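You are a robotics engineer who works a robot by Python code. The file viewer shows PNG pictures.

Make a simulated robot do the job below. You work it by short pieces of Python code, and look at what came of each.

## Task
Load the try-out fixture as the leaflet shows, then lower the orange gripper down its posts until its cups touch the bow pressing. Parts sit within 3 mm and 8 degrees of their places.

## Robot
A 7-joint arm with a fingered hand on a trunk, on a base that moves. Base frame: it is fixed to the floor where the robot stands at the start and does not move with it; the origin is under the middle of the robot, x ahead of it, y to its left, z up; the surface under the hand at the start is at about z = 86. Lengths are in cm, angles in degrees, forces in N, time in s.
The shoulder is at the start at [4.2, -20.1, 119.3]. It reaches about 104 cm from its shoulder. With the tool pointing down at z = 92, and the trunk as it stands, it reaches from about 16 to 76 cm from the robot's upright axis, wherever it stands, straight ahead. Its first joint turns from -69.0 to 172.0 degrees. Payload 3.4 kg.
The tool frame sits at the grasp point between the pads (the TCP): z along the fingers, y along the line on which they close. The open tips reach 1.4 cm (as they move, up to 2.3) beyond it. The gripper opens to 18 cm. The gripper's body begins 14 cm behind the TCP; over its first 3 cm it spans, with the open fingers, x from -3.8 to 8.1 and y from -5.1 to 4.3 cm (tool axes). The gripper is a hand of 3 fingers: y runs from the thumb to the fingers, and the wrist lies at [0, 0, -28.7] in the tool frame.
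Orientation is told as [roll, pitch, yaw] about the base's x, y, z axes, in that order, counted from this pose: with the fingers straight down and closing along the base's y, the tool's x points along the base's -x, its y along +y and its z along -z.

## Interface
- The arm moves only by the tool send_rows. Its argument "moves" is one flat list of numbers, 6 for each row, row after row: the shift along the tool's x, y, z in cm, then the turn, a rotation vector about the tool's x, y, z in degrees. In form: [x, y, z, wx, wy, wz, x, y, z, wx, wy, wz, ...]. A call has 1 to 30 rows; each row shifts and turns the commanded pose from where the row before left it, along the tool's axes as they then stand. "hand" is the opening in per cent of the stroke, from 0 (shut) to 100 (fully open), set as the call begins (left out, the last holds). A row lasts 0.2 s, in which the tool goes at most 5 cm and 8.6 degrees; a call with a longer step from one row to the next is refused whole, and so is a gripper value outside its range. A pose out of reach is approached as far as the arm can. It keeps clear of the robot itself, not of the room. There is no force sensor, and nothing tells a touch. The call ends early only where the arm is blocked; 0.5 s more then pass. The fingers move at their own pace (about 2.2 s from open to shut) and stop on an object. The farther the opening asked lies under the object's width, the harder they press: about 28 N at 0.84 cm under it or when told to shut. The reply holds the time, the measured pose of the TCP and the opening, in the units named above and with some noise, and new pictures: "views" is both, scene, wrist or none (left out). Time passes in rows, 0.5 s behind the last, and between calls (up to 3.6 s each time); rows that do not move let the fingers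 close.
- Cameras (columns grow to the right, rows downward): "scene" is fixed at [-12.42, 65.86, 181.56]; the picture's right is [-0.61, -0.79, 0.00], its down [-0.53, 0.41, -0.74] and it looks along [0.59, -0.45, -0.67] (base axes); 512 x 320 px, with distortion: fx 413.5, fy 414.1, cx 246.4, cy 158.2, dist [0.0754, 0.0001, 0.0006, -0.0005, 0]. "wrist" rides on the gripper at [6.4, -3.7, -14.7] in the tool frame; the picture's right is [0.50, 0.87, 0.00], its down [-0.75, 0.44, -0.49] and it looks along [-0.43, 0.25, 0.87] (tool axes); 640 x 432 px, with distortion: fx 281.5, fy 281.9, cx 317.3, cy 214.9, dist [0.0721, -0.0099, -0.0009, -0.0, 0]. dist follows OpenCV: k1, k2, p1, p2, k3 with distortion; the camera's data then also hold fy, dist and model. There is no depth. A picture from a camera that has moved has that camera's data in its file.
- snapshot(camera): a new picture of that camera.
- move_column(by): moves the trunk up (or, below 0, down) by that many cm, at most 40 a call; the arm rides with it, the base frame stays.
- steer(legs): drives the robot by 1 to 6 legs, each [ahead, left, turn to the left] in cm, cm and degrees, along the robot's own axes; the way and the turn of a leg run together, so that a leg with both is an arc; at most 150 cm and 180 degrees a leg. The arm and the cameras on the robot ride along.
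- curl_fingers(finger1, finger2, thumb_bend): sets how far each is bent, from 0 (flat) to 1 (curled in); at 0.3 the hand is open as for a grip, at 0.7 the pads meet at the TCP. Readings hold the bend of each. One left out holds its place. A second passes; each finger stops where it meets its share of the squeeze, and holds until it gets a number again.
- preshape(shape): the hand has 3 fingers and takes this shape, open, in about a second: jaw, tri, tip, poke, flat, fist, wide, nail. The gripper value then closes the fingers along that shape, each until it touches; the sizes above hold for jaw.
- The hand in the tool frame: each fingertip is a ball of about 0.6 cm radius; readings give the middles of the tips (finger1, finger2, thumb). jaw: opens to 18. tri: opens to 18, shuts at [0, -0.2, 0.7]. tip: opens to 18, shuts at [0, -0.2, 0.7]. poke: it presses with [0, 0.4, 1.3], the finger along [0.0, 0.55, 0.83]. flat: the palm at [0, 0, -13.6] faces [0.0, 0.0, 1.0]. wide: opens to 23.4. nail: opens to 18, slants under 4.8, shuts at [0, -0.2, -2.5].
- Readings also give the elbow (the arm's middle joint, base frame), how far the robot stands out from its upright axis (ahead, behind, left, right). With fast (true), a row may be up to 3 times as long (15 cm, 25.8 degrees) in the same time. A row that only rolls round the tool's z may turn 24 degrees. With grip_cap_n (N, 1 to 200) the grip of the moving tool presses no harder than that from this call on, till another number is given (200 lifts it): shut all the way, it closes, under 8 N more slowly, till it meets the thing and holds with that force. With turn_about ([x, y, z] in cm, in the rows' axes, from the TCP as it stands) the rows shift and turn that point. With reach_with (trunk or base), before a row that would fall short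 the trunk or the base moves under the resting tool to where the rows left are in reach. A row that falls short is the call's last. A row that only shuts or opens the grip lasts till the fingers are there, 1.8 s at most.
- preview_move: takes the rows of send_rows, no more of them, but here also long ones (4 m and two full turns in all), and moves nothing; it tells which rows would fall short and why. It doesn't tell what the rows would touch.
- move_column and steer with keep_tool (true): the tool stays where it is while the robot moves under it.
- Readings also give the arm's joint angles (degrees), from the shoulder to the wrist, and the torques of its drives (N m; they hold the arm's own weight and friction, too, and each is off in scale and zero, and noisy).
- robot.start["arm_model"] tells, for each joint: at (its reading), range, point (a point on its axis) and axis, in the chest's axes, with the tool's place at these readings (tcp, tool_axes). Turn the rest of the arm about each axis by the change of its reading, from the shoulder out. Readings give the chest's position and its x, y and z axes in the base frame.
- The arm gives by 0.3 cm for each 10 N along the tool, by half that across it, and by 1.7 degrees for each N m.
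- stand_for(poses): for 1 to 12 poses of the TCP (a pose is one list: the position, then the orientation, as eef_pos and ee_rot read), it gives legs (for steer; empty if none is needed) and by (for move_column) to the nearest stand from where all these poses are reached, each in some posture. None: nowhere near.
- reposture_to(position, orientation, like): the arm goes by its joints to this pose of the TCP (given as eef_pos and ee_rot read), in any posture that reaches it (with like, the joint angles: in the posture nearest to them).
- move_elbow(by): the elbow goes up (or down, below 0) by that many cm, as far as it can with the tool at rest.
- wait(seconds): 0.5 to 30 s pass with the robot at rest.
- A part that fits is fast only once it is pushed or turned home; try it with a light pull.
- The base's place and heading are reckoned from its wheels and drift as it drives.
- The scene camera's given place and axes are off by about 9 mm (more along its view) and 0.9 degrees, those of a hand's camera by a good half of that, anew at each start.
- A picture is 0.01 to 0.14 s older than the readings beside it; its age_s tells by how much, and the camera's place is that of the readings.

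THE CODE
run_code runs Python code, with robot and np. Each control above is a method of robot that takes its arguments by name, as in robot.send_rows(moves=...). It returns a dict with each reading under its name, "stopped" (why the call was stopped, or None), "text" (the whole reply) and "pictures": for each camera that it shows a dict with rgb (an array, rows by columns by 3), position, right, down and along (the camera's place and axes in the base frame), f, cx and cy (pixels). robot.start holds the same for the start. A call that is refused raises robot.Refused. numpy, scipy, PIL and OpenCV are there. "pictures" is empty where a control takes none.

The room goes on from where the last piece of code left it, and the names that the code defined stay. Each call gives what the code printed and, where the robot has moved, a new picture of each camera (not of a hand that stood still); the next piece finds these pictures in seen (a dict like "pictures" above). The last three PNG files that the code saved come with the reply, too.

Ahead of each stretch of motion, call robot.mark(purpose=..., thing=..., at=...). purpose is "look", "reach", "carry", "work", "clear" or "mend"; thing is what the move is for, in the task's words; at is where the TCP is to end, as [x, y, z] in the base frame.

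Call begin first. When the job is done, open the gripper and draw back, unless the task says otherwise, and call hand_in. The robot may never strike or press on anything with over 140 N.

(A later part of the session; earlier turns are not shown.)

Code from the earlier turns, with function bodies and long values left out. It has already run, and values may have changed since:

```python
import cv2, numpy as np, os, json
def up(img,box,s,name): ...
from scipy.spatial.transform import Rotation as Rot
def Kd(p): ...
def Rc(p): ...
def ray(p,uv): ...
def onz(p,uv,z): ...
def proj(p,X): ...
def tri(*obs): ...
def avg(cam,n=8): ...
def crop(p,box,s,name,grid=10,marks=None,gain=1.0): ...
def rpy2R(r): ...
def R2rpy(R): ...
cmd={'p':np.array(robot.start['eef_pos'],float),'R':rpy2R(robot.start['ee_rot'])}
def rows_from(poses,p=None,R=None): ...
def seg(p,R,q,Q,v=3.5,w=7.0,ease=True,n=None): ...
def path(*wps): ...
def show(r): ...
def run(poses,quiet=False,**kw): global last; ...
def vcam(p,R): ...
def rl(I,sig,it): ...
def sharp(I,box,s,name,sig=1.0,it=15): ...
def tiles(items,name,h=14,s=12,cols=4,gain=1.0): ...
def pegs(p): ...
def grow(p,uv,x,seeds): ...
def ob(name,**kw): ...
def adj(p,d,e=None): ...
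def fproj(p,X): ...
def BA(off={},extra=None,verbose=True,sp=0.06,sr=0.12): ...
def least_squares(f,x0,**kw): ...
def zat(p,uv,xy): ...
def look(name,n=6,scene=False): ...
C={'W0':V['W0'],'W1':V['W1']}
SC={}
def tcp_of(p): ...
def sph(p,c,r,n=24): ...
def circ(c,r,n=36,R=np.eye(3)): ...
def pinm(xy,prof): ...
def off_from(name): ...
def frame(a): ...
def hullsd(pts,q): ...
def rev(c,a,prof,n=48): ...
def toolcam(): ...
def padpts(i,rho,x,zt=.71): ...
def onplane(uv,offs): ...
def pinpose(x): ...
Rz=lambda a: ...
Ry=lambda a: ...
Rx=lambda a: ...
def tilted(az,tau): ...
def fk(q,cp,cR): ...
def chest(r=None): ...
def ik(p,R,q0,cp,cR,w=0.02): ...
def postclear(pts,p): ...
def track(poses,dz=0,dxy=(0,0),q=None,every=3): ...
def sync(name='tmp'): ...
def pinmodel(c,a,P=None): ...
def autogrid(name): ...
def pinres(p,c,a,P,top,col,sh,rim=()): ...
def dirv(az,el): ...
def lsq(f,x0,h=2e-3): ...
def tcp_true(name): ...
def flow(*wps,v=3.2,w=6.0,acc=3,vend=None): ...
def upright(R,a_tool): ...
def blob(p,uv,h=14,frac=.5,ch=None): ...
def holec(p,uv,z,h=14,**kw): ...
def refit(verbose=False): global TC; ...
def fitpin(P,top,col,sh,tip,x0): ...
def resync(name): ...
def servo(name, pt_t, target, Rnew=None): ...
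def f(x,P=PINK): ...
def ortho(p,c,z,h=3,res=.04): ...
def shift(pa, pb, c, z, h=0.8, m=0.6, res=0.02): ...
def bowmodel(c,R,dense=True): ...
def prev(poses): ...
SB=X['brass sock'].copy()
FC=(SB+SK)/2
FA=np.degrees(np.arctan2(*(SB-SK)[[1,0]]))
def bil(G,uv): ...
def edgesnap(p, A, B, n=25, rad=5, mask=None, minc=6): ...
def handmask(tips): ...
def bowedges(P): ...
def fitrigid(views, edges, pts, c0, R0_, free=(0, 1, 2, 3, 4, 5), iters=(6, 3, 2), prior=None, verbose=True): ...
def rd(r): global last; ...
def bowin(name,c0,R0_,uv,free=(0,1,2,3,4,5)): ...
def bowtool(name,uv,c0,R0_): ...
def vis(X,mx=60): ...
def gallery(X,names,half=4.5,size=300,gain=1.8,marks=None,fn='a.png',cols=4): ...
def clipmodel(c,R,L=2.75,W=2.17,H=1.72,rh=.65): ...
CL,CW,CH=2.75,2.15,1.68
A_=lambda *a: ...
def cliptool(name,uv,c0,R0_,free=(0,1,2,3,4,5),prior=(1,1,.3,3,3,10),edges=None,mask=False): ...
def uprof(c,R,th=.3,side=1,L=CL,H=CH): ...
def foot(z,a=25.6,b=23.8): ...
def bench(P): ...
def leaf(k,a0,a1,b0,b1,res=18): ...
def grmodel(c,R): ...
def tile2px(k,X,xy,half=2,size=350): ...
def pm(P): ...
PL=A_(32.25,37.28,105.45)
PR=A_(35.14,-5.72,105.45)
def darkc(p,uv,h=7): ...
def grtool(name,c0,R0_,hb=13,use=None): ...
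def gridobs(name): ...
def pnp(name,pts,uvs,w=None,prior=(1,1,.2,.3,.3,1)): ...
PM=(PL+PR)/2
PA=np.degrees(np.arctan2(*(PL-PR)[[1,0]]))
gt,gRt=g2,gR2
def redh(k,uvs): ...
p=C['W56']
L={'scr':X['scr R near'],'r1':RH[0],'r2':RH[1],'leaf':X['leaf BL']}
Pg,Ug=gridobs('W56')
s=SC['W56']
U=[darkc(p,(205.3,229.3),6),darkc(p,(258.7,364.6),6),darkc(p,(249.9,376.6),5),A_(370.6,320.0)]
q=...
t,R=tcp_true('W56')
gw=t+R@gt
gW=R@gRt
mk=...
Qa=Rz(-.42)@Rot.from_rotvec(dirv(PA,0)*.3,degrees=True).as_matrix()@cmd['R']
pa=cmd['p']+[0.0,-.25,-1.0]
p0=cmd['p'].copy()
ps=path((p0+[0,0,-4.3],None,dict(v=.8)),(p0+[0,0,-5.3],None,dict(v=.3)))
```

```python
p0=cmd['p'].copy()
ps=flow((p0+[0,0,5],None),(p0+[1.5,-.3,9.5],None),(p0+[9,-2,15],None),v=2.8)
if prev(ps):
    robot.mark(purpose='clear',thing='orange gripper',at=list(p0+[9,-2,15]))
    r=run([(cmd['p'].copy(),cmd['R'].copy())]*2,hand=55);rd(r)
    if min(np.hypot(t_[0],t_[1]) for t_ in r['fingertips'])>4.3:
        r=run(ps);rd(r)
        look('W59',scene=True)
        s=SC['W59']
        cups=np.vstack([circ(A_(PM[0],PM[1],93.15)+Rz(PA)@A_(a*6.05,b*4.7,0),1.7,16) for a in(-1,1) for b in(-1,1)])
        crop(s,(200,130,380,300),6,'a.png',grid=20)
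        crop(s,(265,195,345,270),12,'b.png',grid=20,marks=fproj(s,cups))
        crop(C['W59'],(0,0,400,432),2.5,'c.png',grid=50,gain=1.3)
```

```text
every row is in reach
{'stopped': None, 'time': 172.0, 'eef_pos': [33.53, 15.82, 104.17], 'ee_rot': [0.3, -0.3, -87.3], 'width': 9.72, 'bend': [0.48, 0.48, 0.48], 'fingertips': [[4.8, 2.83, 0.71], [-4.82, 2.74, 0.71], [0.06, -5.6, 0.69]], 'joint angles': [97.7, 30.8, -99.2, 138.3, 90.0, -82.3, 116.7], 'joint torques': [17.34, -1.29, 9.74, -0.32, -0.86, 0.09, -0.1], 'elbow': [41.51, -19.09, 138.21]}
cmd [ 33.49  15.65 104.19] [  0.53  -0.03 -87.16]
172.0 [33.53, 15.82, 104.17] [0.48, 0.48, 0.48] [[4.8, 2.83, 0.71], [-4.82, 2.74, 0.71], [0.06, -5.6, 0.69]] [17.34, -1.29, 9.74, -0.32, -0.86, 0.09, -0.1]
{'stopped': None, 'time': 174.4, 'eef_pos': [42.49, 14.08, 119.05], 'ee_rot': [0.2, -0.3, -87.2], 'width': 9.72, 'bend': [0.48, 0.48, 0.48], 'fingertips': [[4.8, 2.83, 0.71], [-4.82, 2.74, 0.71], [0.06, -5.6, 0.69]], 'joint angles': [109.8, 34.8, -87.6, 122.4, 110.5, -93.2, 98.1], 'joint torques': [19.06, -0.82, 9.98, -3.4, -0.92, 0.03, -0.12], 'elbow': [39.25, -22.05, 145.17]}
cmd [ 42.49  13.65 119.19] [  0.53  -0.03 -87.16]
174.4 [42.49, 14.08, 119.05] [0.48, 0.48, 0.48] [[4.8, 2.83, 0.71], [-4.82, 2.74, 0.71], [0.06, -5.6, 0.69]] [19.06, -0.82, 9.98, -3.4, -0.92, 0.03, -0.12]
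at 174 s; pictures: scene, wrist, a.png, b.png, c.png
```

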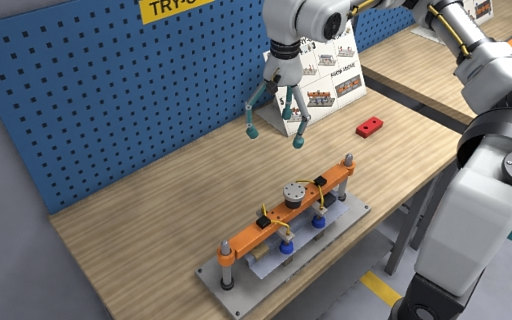

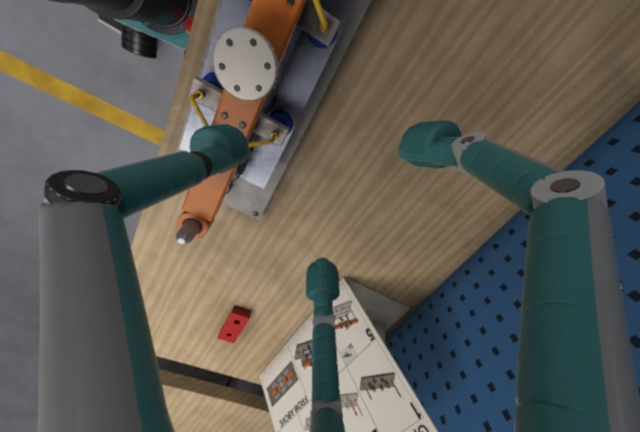

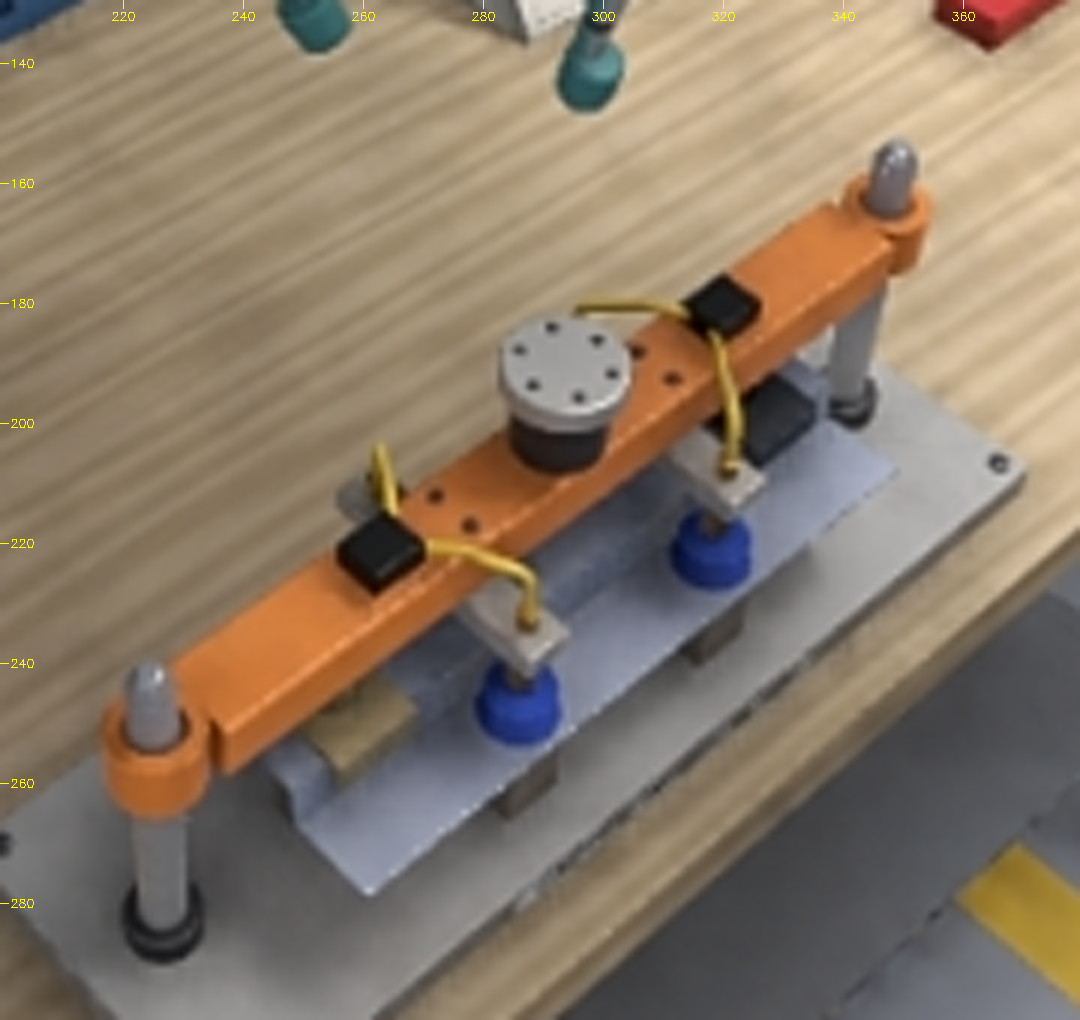

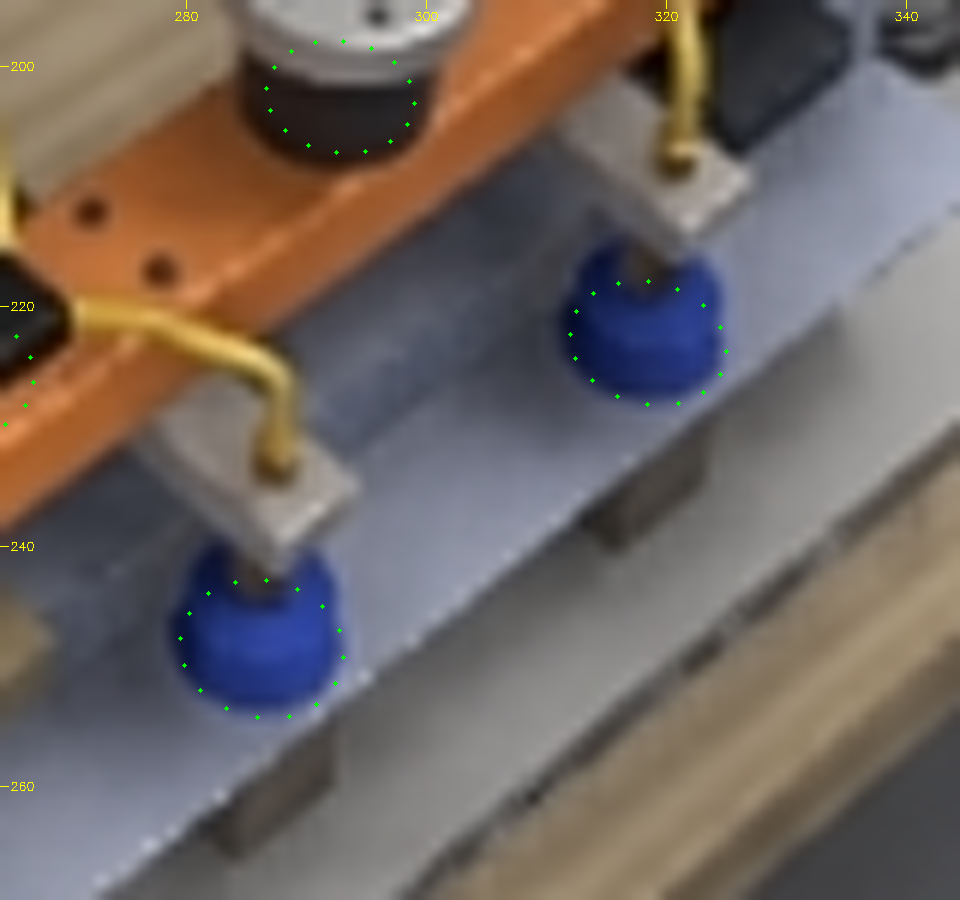

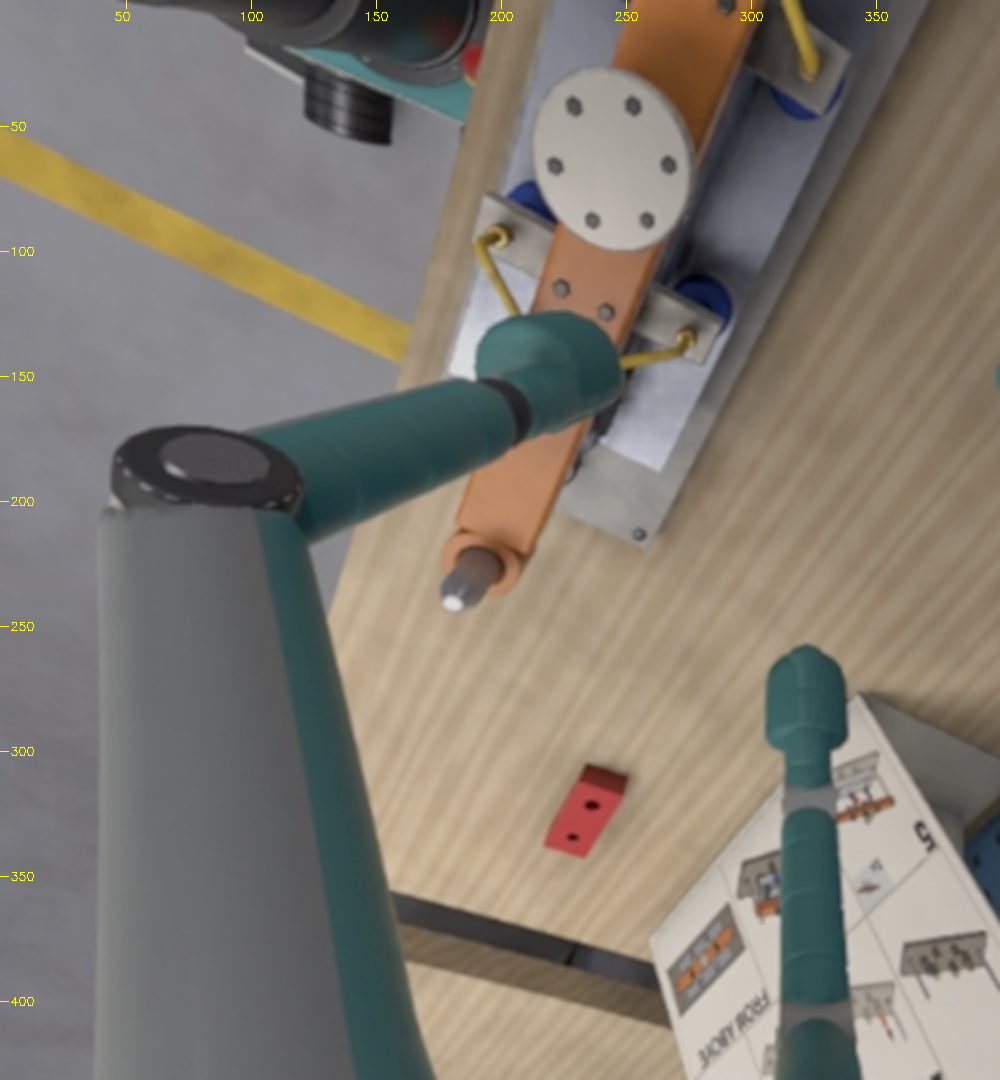

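Request:
hand_in()

```text
Handed in.
```

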